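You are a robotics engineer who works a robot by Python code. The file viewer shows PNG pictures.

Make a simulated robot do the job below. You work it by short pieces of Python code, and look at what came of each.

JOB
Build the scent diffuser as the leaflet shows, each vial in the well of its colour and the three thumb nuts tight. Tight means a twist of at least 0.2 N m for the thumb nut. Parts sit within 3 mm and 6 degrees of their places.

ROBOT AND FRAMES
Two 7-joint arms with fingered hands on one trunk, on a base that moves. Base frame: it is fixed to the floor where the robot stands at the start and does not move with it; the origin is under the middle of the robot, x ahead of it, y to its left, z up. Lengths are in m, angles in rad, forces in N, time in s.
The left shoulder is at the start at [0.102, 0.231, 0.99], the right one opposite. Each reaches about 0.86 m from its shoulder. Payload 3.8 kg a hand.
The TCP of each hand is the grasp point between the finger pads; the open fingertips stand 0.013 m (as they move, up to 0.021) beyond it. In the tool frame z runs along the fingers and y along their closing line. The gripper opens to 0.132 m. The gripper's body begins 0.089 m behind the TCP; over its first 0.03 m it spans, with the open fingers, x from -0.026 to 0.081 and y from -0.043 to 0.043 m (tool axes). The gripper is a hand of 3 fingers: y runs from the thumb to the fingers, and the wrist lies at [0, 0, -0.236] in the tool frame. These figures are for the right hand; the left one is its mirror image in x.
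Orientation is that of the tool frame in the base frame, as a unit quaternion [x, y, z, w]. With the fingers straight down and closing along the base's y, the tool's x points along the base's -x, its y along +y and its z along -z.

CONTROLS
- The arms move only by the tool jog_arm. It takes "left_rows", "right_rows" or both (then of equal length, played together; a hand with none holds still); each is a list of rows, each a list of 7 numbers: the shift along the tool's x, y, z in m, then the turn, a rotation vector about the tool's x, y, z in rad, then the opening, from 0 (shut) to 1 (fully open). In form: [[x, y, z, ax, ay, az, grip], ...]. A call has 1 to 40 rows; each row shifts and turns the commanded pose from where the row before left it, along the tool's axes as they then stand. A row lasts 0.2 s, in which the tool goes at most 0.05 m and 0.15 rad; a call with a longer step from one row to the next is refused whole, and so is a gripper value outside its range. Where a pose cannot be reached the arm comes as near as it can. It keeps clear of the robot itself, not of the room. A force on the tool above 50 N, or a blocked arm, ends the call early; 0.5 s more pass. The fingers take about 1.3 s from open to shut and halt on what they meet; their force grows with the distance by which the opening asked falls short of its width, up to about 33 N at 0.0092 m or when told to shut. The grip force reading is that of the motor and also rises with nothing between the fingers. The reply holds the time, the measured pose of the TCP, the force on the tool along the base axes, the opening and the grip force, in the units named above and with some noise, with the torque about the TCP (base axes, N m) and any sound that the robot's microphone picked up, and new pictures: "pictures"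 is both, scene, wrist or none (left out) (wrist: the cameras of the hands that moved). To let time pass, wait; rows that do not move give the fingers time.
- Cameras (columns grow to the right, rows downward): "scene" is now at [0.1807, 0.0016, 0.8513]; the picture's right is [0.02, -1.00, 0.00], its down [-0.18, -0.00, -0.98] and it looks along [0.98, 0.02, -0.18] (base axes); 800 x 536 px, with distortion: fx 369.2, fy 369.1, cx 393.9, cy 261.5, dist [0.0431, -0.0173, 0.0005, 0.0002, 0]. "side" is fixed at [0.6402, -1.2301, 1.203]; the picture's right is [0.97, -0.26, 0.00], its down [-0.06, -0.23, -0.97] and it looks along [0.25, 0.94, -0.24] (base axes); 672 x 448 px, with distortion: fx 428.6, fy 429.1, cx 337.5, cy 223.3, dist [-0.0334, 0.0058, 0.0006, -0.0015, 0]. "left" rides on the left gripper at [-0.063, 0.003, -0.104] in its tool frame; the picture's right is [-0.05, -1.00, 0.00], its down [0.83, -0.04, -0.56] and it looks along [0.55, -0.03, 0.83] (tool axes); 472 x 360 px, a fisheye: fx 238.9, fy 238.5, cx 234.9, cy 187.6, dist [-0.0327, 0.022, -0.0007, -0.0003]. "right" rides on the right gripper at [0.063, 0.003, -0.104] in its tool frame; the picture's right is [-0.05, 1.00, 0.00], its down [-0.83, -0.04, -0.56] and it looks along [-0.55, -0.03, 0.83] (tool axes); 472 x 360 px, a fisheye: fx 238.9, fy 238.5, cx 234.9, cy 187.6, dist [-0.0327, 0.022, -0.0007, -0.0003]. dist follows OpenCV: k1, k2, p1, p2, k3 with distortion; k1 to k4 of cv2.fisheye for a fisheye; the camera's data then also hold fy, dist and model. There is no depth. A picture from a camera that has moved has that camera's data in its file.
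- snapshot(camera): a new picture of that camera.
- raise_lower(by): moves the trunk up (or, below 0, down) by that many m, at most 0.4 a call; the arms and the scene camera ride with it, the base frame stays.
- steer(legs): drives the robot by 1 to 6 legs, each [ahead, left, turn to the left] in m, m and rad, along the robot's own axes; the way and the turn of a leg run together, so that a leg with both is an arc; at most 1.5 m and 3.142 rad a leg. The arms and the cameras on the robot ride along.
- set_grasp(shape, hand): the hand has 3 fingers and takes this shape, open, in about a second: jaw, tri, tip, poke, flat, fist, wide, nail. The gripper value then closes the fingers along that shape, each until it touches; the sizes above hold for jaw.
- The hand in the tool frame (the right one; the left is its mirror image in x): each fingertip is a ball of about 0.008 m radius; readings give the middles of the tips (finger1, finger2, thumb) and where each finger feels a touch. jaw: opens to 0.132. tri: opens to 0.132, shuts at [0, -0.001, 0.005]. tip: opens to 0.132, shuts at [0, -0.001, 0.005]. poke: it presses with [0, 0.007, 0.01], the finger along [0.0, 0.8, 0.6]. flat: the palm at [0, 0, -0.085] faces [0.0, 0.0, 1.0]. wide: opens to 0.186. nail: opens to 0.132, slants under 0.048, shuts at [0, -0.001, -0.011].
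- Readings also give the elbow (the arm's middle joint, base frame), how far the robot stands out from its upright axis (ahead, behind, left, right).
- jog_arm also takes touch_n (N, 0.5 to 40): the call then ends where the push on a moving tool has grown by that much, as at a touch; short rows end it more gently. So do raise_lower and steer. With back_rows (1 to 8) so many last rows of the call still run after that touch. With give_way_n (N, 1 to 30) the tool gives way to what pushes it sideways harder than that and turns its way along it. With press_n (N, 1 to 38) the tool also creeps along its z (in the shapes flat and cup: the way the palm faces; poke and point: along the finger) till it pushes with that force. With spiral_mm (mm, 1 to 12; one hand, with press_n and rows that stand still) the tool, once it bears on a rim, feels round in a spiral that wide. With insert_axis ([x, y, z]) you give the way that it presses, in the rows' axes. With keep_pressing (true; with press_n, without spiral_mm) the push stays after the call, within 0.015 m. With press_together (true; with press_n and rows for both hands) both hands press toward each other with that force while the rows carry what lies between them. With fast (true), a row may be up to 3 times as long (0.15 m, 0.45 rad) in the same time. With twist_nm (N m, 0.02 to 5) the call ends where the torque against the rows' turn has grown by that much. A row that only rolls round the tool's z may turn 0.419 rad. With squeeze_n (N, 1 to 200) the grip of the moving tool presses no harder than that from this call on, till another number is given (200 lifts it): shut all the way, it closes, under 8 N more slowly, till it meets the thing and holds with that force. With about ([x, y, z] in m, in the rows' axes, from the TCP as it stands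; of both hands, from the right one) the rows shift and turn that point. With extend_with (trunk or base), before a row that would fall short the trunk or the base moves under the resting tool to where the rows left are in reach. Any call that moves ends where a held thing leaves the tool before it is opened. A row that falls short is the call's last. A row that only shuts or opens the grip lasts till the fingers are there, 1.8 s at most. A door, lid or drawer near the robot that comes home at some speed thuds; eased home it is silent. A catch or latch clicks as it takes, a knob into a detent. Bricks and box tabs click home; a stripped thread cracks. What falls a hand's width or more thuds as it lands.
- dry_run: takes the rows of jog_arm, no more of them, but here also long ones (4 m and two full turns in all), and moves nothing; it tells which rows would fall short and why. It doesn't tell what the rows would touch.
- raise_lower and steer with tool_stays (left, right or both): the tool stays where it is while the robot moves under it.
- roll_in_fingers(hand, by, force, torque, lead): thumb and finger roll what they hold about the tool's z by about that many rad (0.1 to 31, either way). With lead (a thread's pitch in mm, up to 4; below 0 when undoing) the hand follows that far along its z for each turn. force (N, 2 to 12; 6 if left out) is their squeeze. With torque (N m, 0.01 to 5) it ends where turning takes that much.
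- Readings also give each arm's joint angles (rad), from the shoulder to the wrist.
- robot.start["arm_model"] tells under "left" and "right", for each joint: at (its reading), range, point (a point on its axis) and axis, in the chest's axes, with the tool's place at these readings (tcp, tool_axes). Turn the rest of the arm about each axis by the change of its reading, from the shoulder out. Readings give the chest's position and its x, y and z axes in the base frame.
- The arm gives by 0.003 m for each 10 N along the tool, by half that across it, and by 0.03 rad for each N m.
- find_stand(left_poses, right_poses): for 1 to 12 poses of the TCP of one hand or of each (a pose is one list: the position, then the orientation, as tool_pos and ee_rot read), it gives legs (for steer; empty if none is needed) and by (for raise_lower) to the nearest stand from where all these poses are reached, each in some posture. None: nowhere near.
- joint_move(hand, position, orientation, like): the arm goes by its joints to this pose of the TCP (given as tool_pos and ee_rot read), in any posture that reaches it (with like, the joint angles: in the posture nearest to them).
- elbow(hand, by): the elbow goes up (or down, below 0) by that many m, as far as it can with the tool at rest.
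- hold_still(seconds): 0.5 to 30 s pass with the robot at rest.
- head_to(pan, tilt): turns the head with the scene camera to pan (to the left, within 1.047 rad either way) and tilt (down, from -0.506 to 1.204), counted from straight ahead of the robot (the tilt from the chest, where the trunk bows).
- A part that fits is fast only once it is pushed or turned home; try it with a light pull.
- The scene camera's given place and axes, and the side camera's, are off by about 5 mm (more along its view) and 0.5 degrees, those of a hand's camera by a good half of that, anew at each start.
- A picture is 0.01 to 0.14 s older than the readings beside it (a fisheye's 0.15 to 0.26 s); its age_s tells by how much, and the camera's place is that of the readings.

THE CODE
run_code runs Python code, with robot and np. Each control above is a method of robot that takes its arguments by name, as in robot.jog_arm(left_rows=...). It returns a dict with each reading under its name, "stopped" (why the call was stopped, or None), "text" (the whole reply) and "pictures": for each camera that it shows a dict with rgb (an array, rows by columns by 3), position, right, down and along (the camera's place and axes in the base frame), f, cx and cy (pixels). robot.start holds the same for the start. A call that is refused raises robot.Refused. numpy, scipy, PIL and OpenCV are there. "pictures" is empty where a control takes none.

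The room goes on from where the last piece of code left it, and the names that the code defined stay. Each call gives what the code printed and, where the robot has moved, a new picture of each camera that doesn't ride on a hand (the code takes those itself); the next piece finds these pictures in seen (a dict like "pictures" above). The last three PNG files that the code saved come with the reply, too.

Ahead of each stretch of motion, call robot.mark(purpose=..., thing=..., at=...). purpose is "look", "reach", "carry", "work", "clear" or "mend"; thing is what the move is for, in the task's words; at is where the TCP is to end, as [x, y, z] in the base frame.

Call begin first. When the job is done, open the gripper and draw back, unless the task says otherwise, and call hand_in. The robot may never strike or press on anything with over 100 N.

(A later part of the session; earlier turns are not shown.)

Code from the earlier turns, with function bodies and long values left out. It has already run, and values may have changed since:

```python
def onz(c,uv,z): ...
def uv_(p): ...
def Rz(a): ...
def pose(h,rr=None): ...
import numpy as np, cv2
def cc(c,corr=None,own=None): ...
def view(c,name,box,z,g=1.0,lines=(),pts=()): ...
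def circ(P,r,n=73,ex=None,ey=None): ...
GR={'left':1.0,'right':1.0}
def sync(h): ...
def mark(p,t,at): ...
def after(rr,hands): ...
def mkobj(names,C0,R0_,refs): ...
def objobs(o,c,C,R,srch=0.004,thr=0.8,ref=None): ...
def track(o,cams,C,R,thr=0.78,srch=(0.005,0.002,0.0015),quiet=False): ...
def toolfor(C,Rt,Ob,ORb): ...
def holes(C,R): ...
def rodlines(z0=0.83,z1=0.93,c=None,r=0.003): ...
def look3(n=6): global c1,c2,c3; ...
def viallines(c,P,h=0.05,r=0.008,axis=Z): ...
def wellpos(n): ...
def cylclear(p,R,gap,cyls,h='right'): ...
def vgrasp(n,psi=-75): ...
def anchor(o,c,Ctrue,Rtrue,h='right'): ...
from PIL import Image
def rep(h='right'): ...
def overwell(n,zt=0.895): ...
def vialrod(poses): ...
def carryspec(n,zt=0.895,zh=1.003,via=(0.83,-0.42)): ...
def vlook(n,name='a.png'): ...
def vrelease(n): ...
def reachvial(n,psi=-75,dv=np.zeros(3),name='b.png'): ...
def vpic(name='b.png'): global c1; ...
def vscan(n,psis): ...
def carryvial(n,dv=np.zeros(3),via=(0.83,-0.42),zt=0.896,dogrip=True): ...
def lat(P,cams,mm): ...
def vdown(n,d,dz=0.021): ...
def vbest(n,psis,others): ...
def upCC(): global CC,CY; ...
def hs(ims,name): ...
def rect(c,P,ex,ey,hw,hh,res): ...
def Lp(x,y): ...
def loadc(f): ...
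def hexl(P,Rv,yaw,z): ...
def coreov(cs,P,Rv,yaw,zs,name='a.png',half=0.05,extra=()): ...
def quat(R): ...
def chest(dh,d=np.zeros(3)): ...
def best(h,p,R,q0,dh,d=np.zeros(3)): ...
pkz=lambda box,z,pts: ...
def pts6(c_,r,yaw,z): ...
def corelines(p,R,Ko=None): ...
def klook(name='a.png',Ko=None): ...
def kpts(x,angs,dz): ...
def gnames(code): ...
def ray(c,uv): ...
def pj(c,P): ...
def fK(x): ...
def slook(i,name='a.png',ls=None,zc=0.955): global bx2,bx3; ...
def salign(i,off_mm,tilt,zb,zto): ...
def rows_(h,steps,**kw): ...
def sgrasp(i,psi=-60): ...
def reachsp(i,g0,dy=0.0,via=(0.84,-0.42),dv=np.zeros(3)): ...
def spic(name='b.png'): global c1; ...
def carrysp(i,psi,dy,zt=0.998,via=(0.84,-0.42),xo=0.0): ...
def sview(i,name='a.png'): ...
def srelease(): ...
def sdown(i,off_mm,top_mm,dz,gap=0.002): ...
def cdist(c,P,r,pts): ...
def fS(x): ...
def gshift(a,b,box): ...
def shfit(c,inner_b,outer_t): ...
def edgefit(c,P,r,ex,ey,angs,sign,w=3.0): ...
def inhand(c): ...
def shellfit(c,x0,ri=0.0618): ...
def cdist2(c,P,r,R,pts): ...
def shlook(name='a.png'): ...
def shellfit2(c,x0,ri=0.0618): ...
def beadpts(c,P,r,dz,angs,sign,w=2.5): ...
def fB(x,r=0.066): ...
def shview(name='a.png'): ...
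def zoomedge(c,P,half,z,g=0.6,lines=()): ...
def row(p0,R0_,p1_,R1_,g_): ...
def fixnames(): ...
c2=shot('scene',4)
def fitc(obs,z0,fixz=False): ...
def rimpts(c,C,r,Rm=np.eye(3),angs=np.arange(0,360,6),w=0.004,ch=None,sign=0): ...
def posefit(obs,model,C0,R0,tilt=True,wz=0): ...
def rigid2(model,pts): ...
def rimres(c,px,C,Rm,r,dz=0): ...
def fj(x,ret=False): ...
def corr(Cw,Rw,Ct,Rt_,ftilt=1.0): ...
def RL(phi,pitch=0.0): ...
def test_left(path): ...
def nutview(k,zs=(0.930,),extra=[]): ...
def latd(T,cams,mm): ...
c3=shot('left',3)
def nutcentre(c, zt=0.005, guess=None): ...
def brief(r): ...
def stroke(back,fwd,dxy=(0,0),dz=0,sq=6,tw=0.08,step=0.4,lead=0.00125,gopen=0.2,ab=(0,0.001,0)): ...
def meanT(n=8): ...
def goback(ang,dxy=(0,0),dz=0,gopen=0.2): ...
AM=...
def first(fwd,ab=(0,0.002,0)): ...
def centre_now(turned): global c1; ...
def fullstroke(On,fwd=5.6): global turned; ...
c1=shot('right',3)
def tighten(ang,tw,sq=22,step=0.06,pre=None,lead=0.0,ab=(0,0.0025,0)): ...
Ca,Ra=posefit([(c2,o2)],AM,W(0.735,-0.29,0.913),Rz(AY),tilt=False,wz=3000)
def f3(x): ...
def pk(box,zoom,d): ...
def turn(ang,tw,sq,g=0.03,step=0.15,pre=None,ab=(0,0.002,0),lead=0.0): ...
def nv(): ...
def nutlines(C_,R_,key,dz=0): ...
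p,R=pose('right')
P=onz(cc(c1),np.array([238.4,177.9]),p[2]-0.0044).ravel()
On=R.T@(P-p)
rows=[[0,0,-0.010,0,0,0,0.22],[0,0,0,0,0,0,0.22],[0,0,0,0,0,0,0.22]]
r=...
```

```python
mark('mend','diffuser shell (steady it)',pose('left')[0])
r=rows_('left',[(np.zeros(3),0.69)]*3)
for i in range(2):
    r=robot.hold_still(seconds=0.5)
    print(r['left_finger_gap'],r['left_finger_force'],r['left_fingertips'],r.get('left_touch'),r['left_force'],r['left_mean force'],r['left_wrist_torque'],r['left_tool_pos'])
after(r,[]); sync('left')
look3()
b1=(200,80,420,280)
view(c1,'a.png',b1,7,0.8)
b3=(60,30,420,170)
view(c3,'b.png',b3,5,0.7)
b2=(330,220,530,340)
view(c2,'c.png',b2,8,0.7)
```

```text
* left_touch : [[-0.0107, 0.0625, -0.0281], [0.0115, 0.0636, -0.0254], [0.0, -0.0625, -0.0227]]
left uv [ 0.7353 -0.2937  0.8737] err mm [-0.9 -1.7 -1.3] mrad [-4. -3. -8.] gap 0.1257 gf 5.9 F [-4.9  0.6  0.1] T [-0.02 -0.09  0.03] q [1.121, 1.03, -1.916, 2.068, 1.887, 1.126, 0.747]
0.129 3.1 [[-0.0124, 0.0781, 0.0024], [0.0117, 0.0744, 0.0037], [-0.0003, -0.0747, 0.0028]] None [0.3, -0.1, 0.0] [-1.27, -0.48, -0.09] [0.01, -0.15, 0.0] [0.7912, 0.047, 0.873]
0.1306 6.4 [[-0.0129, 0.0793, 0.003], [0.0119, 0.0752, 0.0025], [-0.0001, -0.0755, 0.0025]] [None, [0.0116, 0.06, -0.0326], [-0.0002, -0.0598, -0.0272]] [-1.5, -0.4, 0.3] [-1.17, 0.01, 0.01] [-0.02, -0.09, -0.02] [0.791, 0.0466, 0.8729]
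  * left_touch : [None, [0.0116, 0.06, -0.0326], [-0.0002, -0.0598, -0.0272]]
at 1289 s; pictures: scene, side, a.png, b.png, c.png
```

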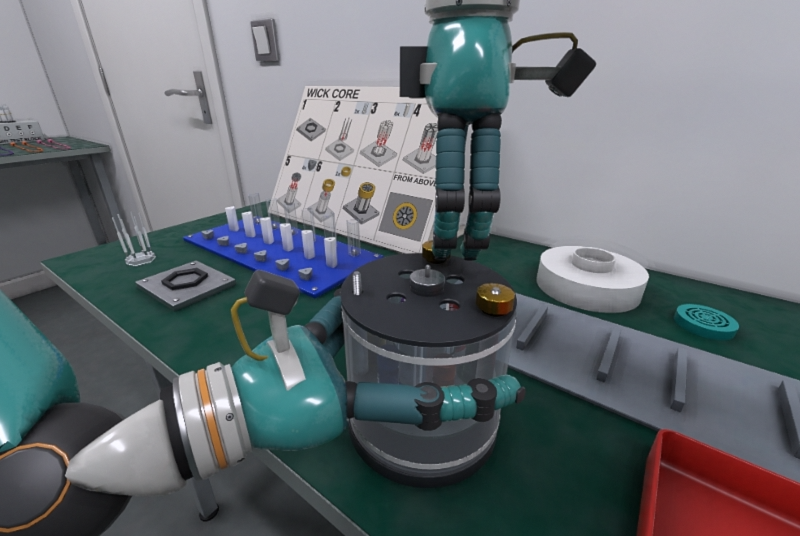

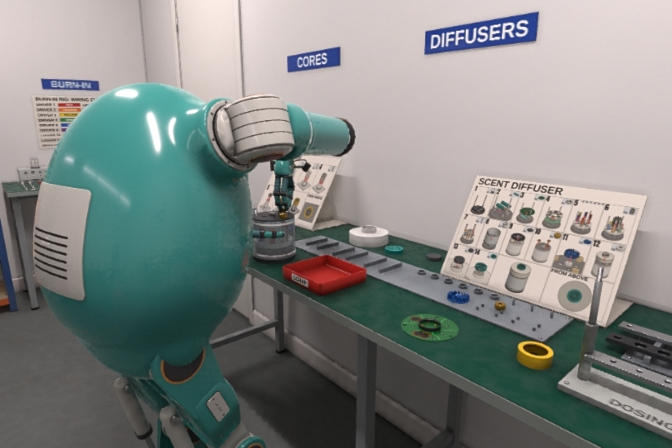

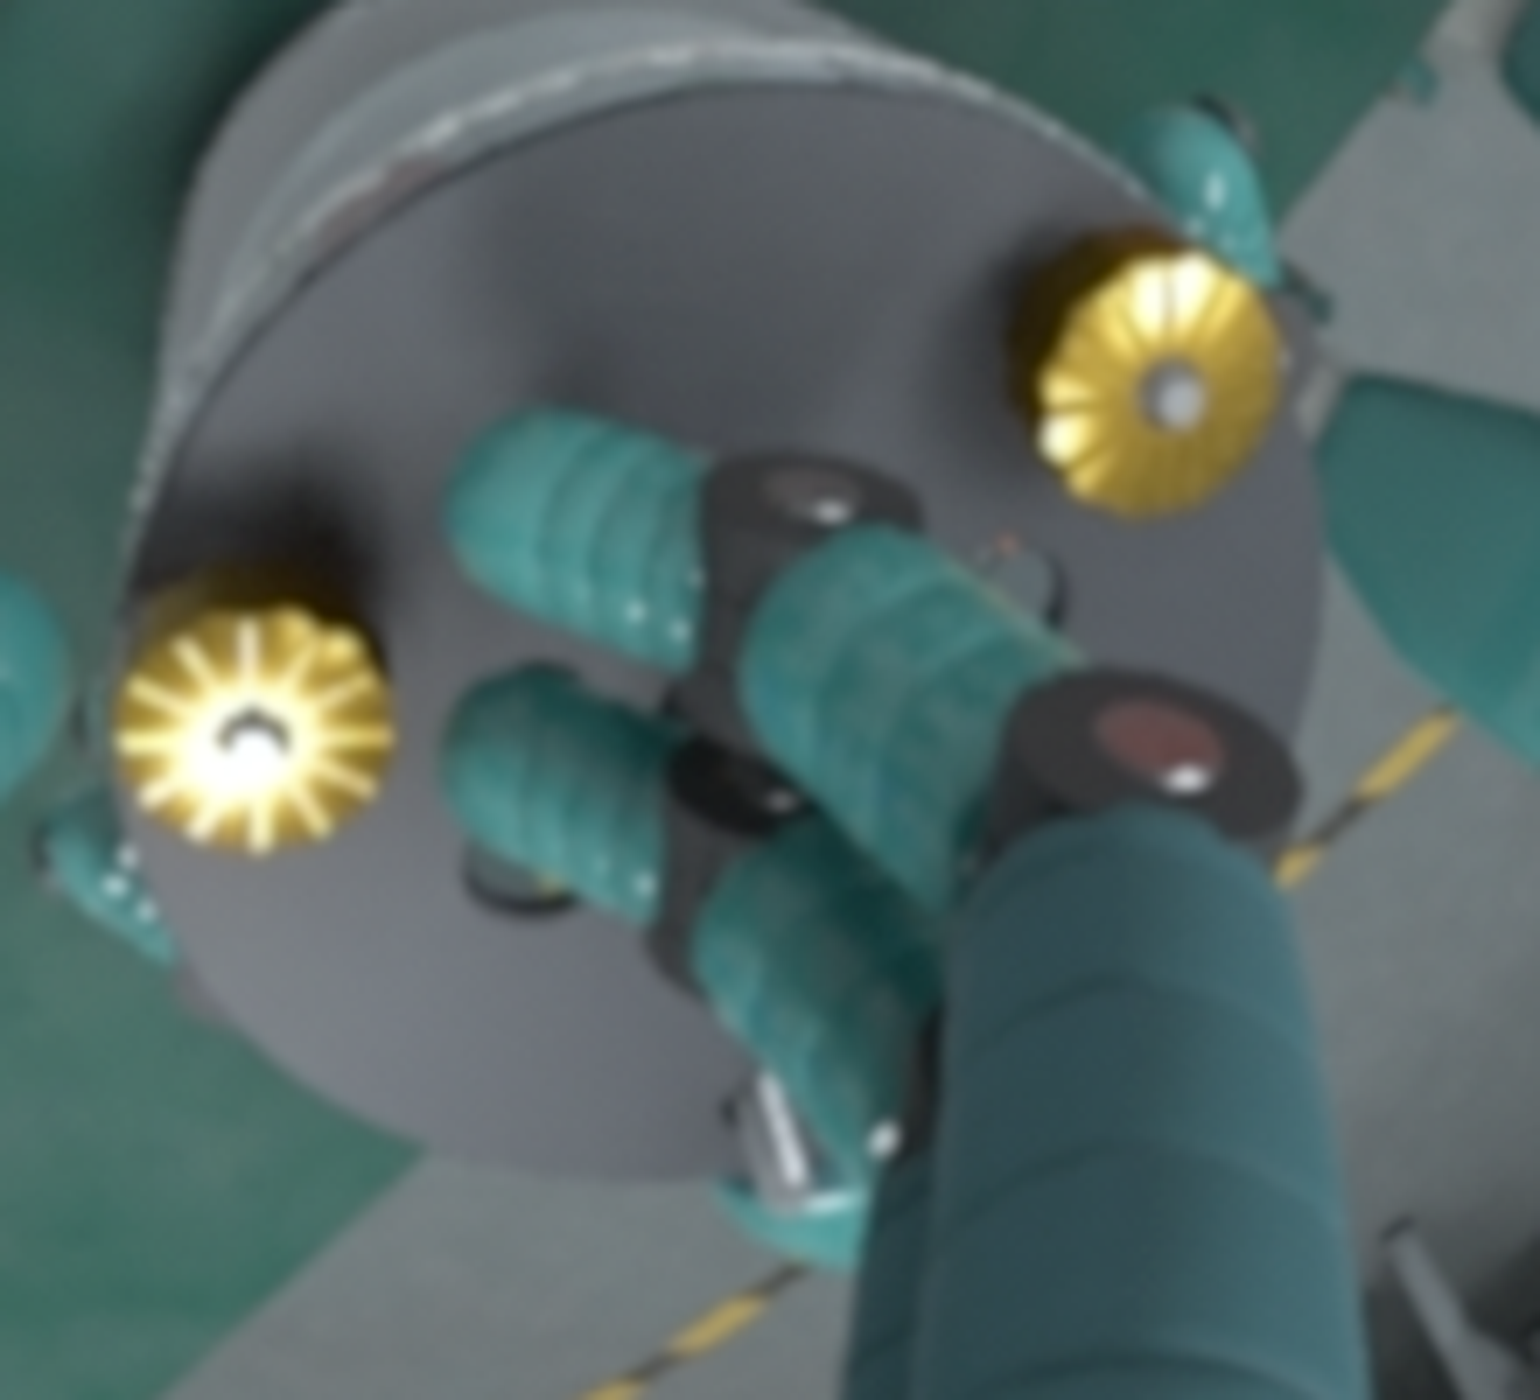

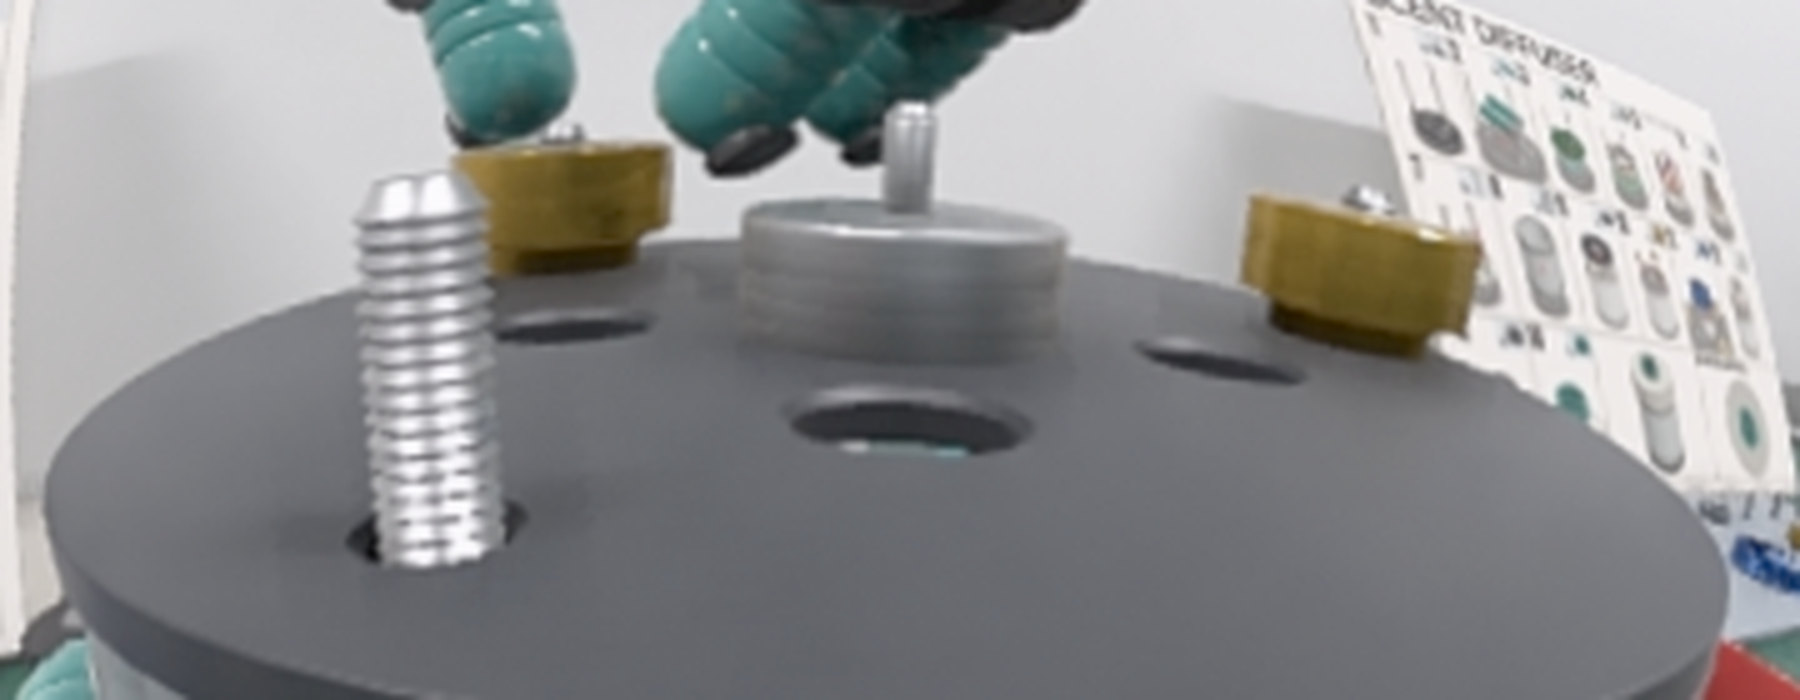

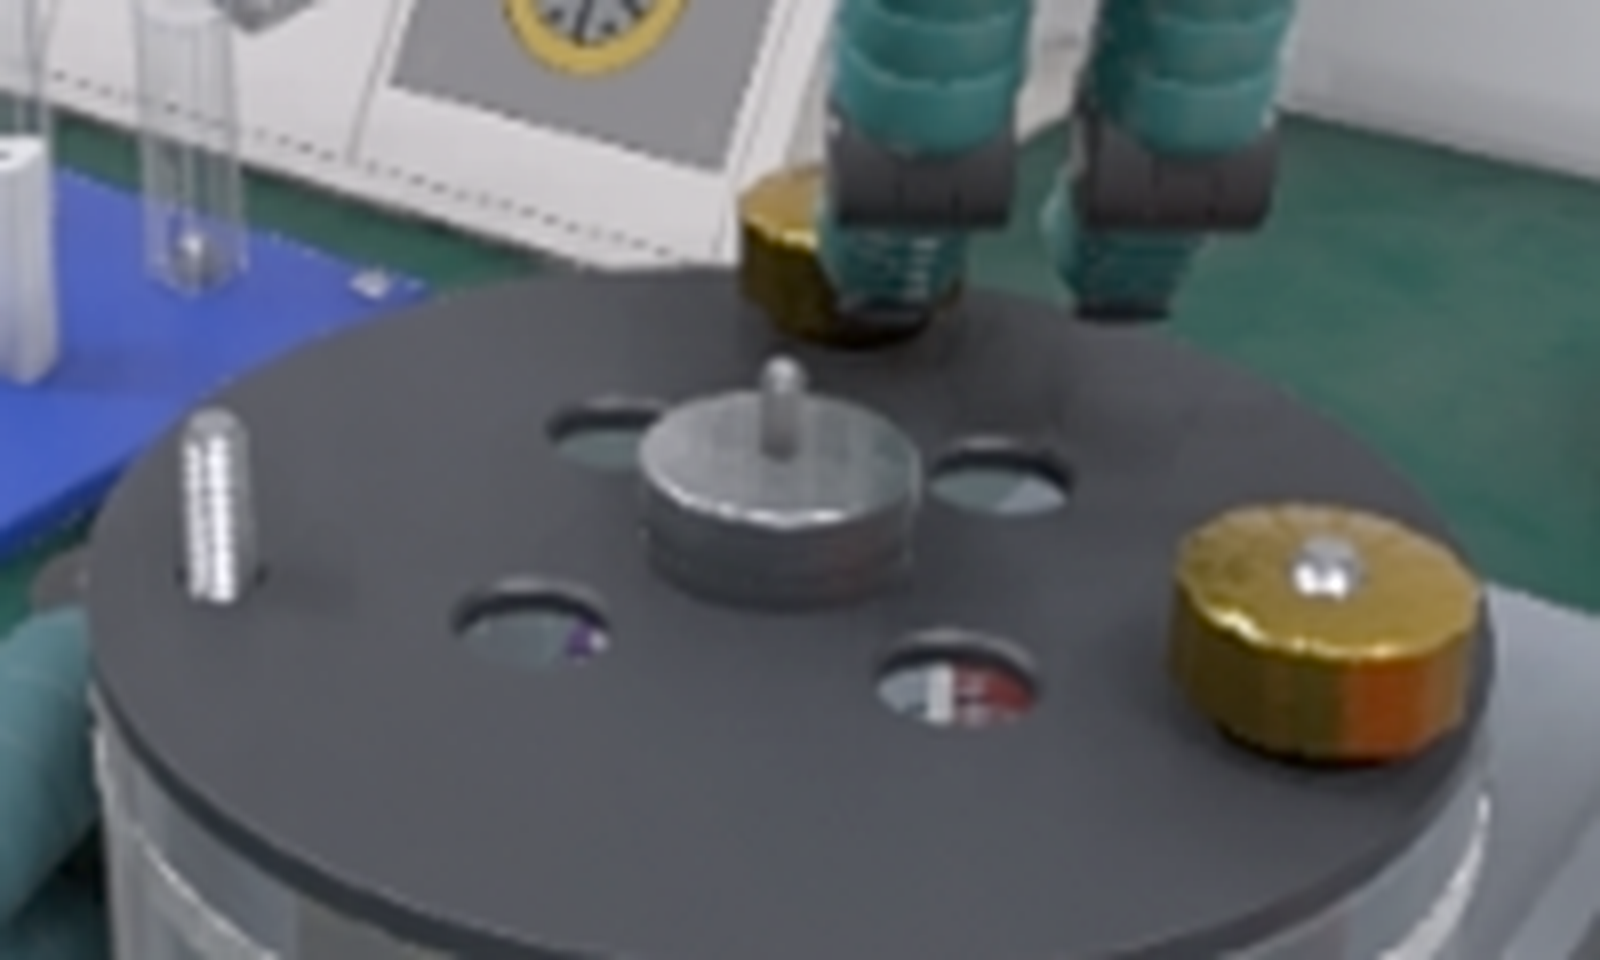

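```python
mark('mend','diffuser shell (steady it)',pose('left')[0])
r=rows_('left',[(np.zeros(3),0.86)]*3)
ims=[]
for i in range(3):
    s=robot.snapshot(camera='left')['pictures']['left']['rgb']; ims.append(s)
    r=robot.hold_still(seconds=0.8)
    print(r['left_finger_gap'],r['left_finger_force'],r.get('left_touch'),r['left_force'],r['left_mean force'],r['left_wrist_torque'],r['left_tool_pos'],[l for l in r['text'].split('\n') if 'heard' in l or 'sound' in l])
s=robot.snapshot(camera='left')['pictures']['left']['rgb']; ims.append(s)
after(r,[]); sync('left')
import cv2
crop=lambda a:cv2.resize(a[30:170,60:420],None,fx=2.5,fy=2.5,interpolation=cv2.INTER_CUBIC)
df=np.clip(np.abs(ims[0].astype(float)-ims[-1])*4,0,255).astype(np.uint8)
df2=np.clip(np.abs(ims[1].astype(float)-ims[-1])*4,0,255).astype(np.uint8)
Image.fromarray(np.vstack([np.hstack([crop(ims[0]),crop(ims[-1])]),np.hstack([crop(df),crop(df2)])])).save('a.png')
look3()
view(c3,'b.png',(0,0,472,360),3,0.8)
view(c2,'c.png',b2,8,0.7)
```

```text
left uv [ 0.7358 -0.2948  0.8731] err mm [ 0.3 -0.   0.2] mrad [1. 3. 3.] gap 0.159 gf 0.0 F [-0.3 -0.5 -0.1] T [-0.03 -0.01  0.  ] q [1.122, 1.03, -1.915, 2.07, 1.892, 1.124, 0.745]
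0.159 0.1 None [1.0, -0.1, -0.1] [-0.03, 0.28, 0.17] [0.01, 0.02, 0.01] [0.7913, 0.0467, 0.8731] []
0.159 0.1 None [0.5, -0.7, -0.7] [-0.15, 0.14, -0.29] [0.01, 0.0, 0.03] [0.7913, 0.0467, 0.8732] []
0.159 0.1 None [-0.2, 0.2, 0.3] [-0.03, 0.53, -0.01] [-0.01, -0.03, -0.01] [0.7913, 0.0467, 0.8732] []
at 1293 s; pictures: scene, side, a.png, b.png, c.png
```

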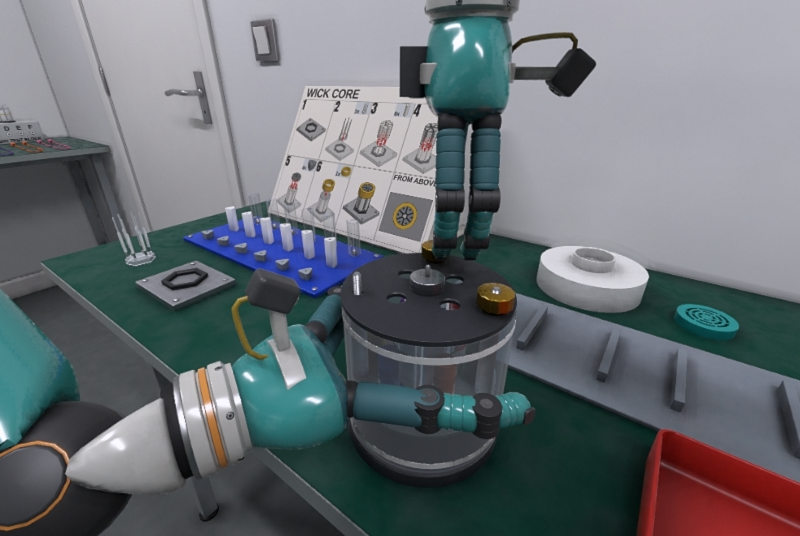

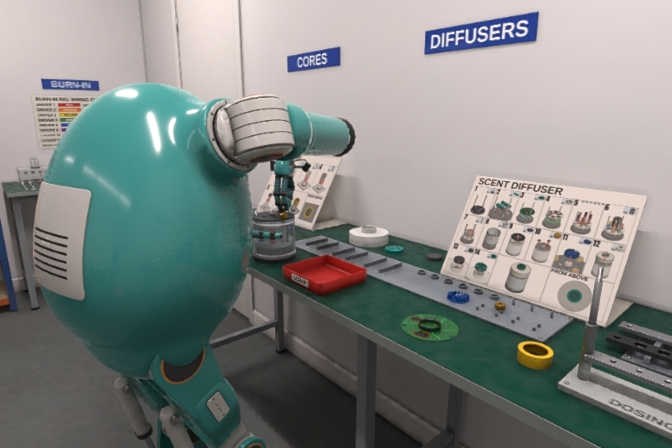

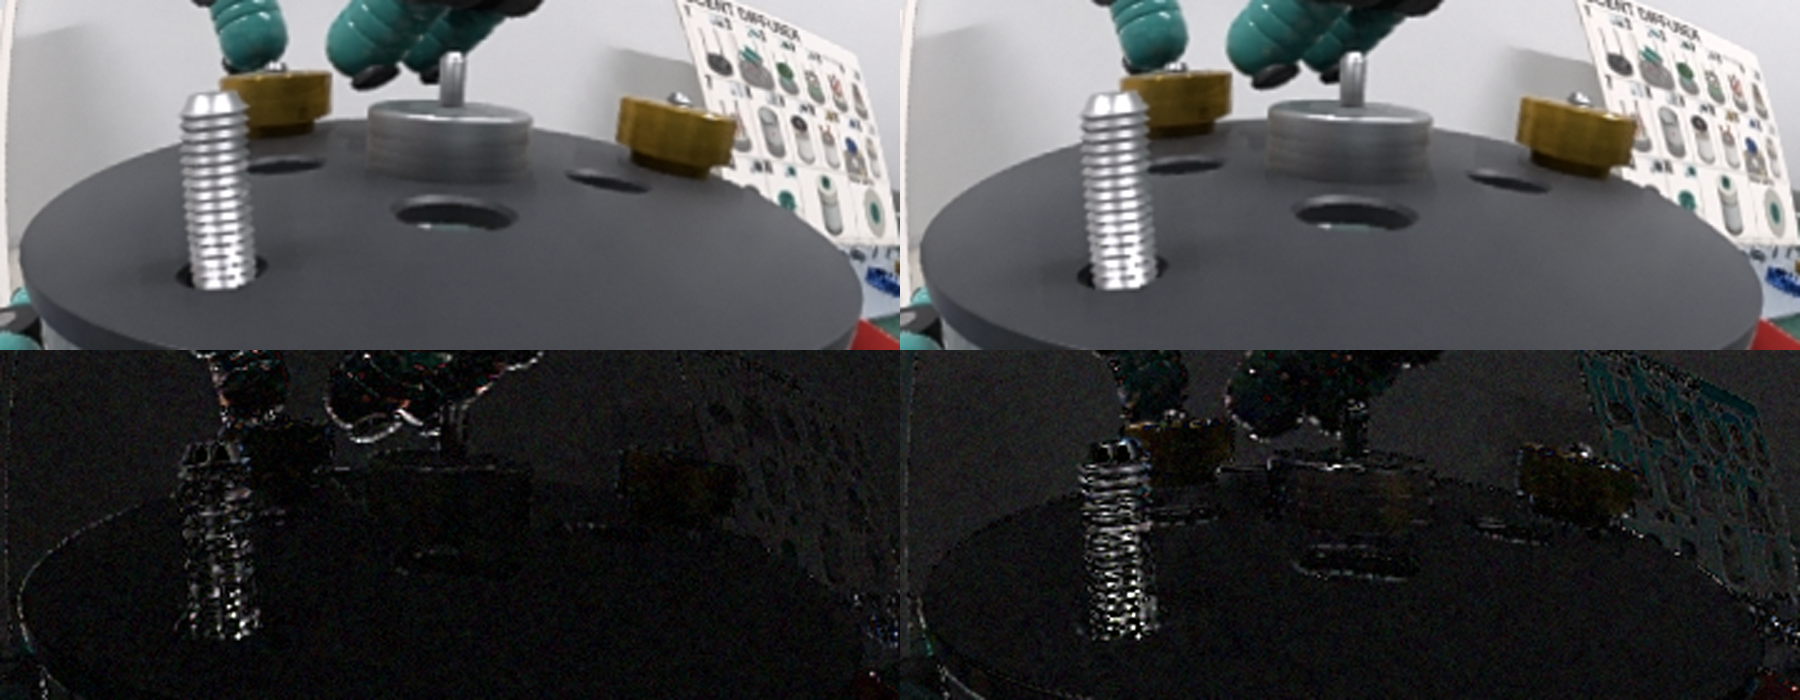

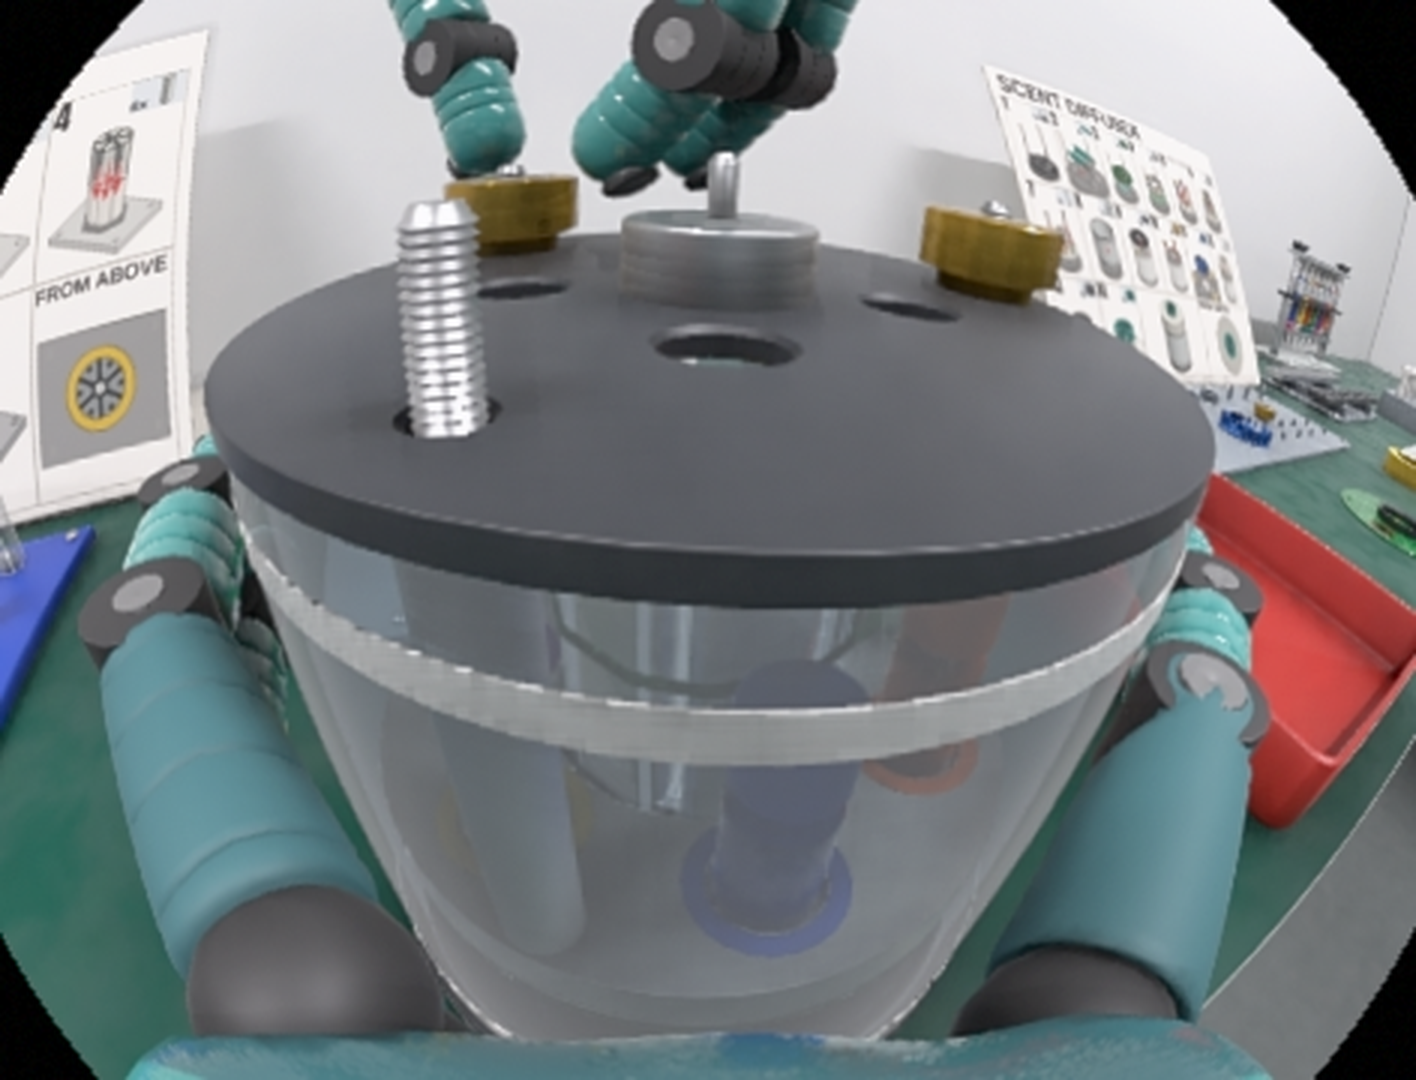

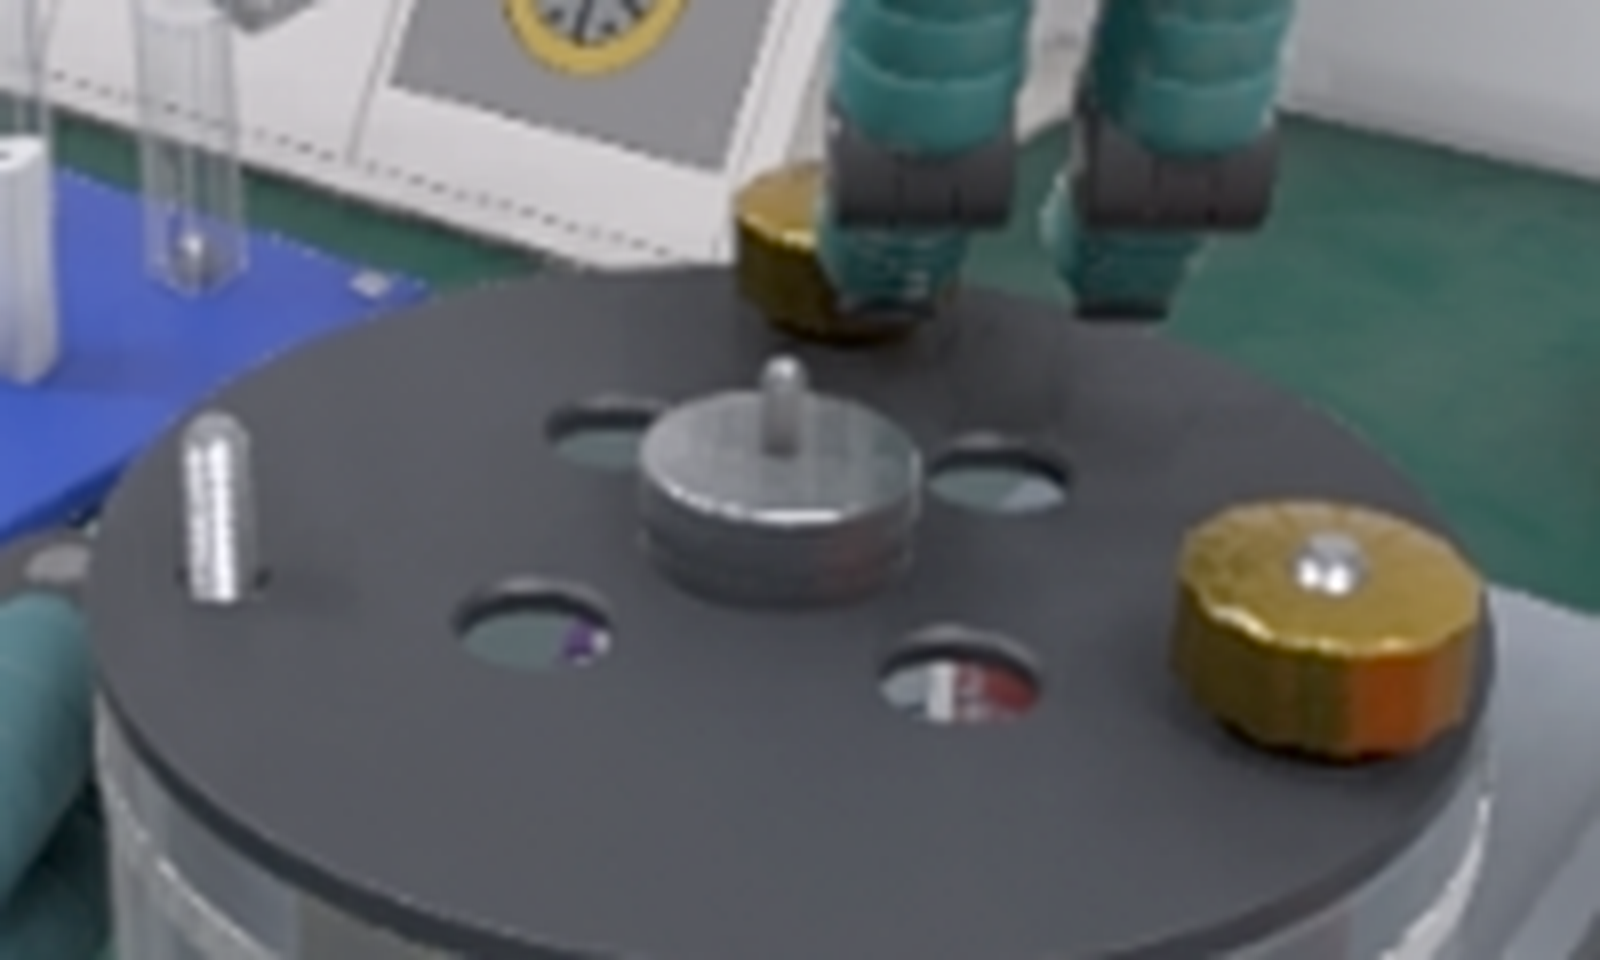

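```python
o2=pk(b2,8,{'A':(216,425),'C':(1331,553),'s':(785,365),'m':(780,453),'v1':(532,622),'v4':(960,673),'v3':(998,473),'v2':(620,432)})
Cs,Rs=posefit([(c2,o2)],AM,Ca,Ra,tilt=False)
p,R=pose('right')
nt=Cs+Rs@np.array([0.052,0,0.014])
print('nut top in tool',(R.T@(nt-p)).round(4),'deck z in tool',(p[2]-Cs[2]).round(4),uv_(p))
pl,Rl=pose('left'); print('centre in left tool',(Rl.T@(Cs-pl)).round(4))
view(c1,'a.png',b1,7,0.8,lines=nutlines(Cs,Rs,'B')+nutlines(Cs,Rs,'C'))
```

```text
C [ 0.7298 -0.2883  0.9128] rot deg (u,v,z) [ 0.    0.   22.99] res [ 0.2 -0.9  0.1 -1.1 -0.1 -0.1  0.   0.   0.2  0.5 -0.3  0.8 -0.1  0.5 -0.   0.4]
nut top in tool [-0.0116 -0.0024  0.0131] deck z in tool 0.027 [ 0.7824 -0.2789  0.9398]
centre in left tool [-0.0396  0.0037 -0.008 ]
at 1293 s; pictures: a.png
```

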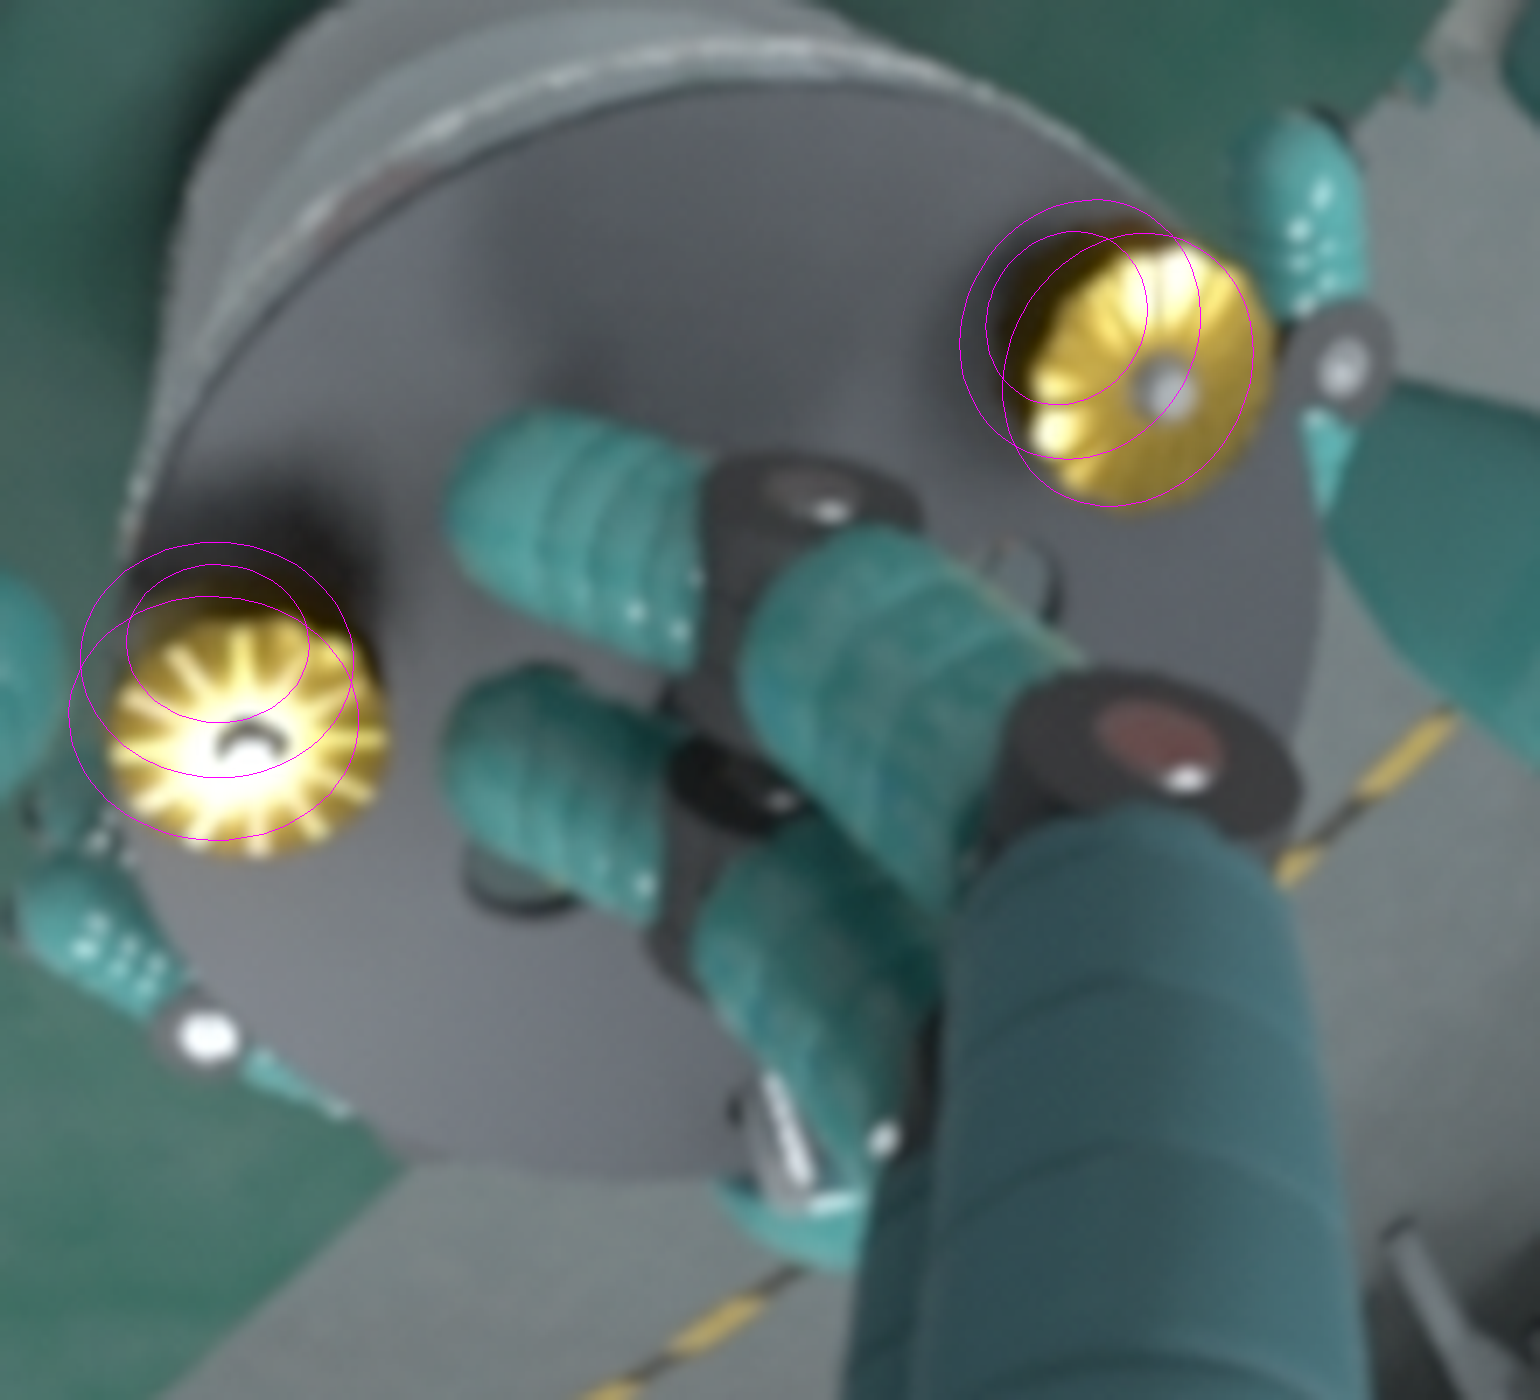

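```python
p,R=pose('right')
P=onz(cc(c1),np.array([235.4,185.3]),p[2]-0.0117).ravel(); On=R.T@(P-p); print(On.round(4))
mark('reach','second thumb nut',p+R@np.array([On[0],On[1]-0.002,0.009]))
rows=[[float(On[0])*0.7,float(On[1]-0.002)*0.7,0.0,0,0,0,0.21],[float(On[0])*0.3,float(On[1]-0.002)*0.3,0.002,0,0,0,0.2],[0,0,0.004,0,0,0,0.2],[0,0,0.0028,0,0,0,0.2],[0,0,0,0,0,0,0.2],[0,0,0,0,0,0,0.2]]
r=robot.jog_arm(right_rows=rows); GR['right']=0.2
brief(r); after(r,[]); sync('right'); print(r['right_fingertips'],r['right_mean force'],r['left_mean force'])
nv()
p,R=pose('right')
sph=lambda t:circ(p+R@np.array(t),0.008,ex=np.array(c1['right']),ey=np.array(c1['down']))
view(c1,'b.png',(176,120,306,230),10,0.8,lines=[sph(t) for t in r['right_fingertips']]+[circ(p+R@np.array([0,0.002,0.0028]),0.0125)])
```

```text
[-0.0122  0.0008  0.0117]
stopped: None | T [-0.02, 0.04, -0.02] F [0.7, 0.5, 0.6] z 0.9316 q7 -2.243 gap 0.0276 gf 0.2 | left F [0.1, 0.4, 1.0] T [0.0, -0.02, 0.0] []
[[0.0126, 0.0222, 0.0047], [-0.0114, 0.0209, 0.0049], [-0.0008, -0.022, 0.0039]] [0.25, -0.05, -0.32] [-0.44, 0.24, 0.03]
at 1294 s; pictures: scene, side, a.png, b.png
```

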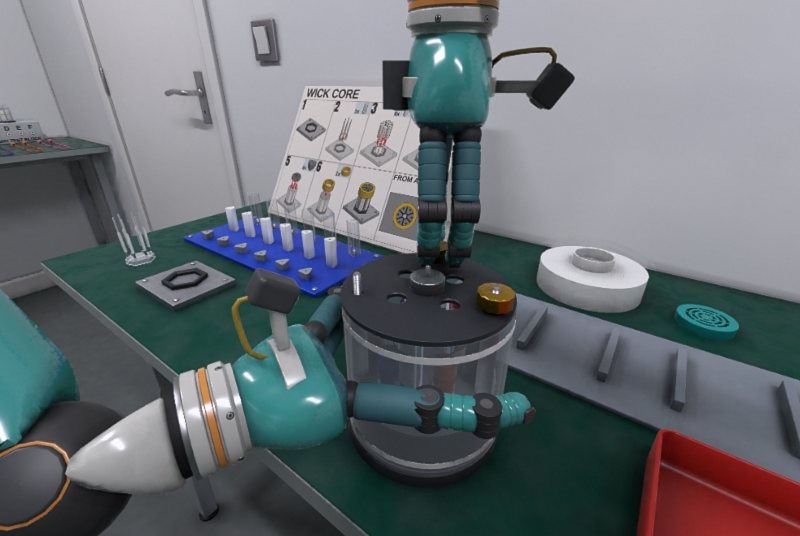

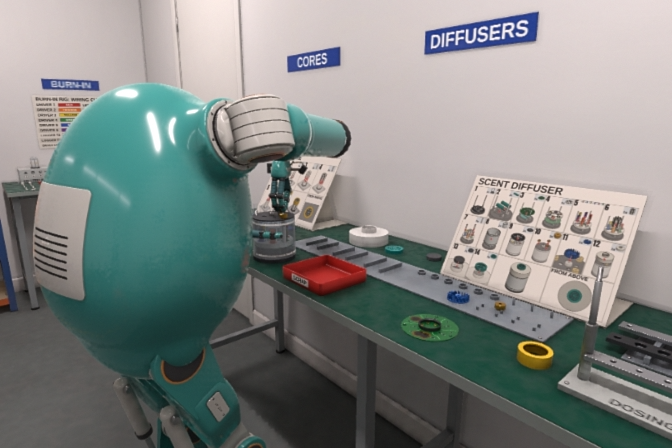

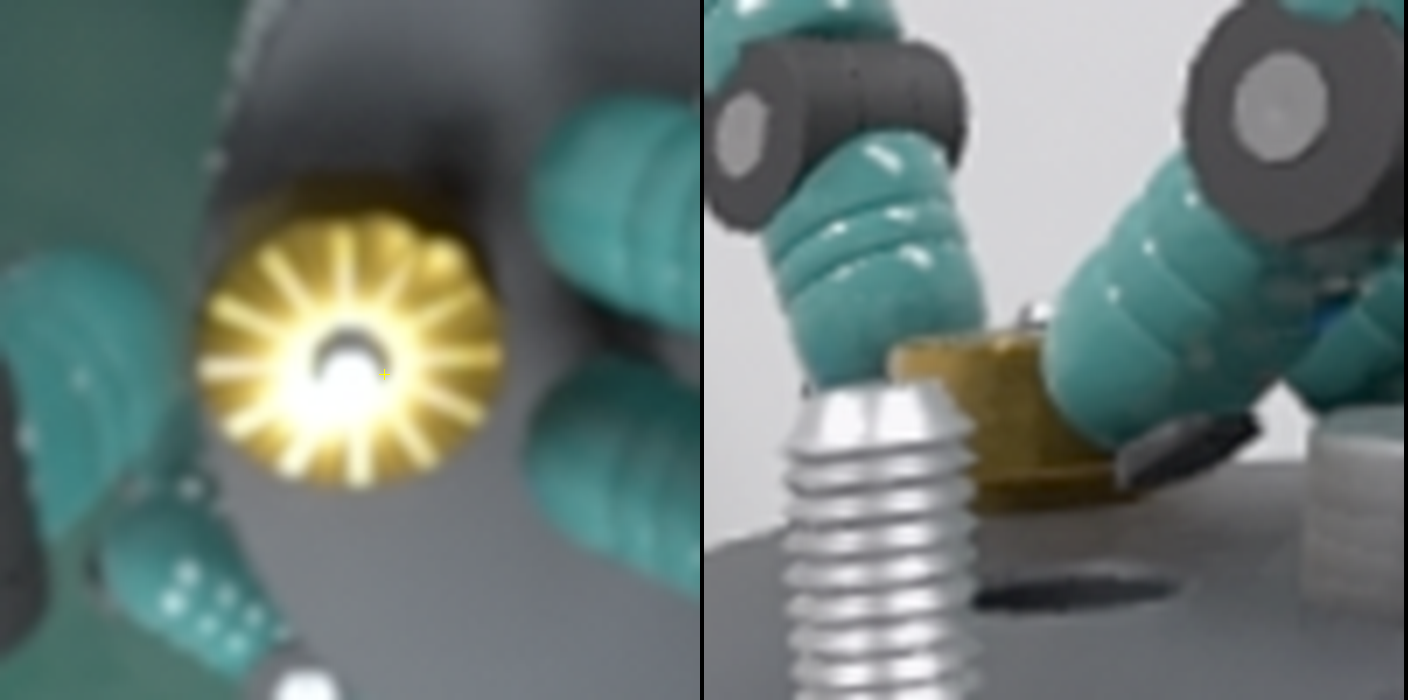

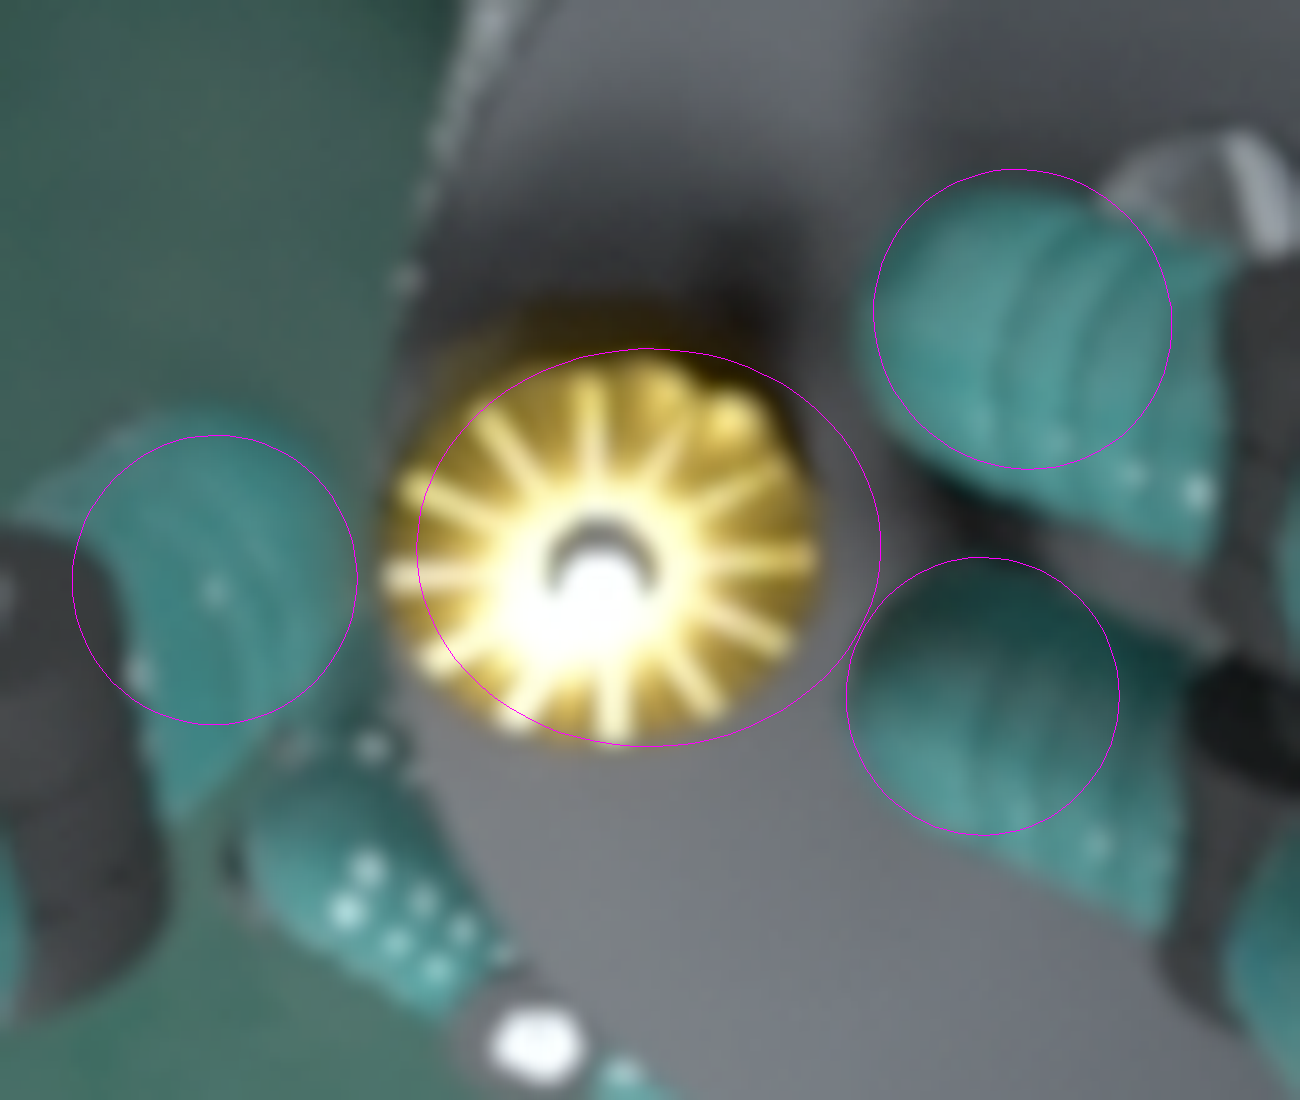

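```python
p,R=pose('right')
mark('work','second thumb nut',p+R@np.array([0,-0.0008,0.002]))
rows=[[0,-0.0008,0.002,0,0,0,0.2],[0,0,0,0,0,0,0.2],[0,0,0,0,0,0,0.0],[0,0,0,0,0,0,0.0],[0,0,0,0,0,0,0.0]]
r=robot.jog_arm(right_rows=rows,squeeze_n=6); GR['right']=0.0
brief(r); after(r,[]); sync('right'); print(r['right_fingertips'],r['right_mean force'],r['left_mean force'])
nv()
```

```text
stopped: None | T [0.01, -0.01, -0.04] F [0.0, 0.2, -0.2] z 0.9299 q7 -2.244 gap 0.0172 gf 4.8 | left F [0.1, -0.1, -0.5] T [0.02, 0.01, 0.01] []
  * right_touch : [[0.0077, 0.009, 0.0054], [-0.0096, 0.01, 0.0052], [-0.0026, -0.011, 0.0042]]
[[0.0124, 0.0147, 0.0049], [-0.0124, 0.0159, 0.0047], [-0.0002, -0.0189, 0.0043]] [0.11, -0.2, 0.32] [-0.15, 0.09, 0.07]
at 1296 s; pictures: scene, side, a.png
```

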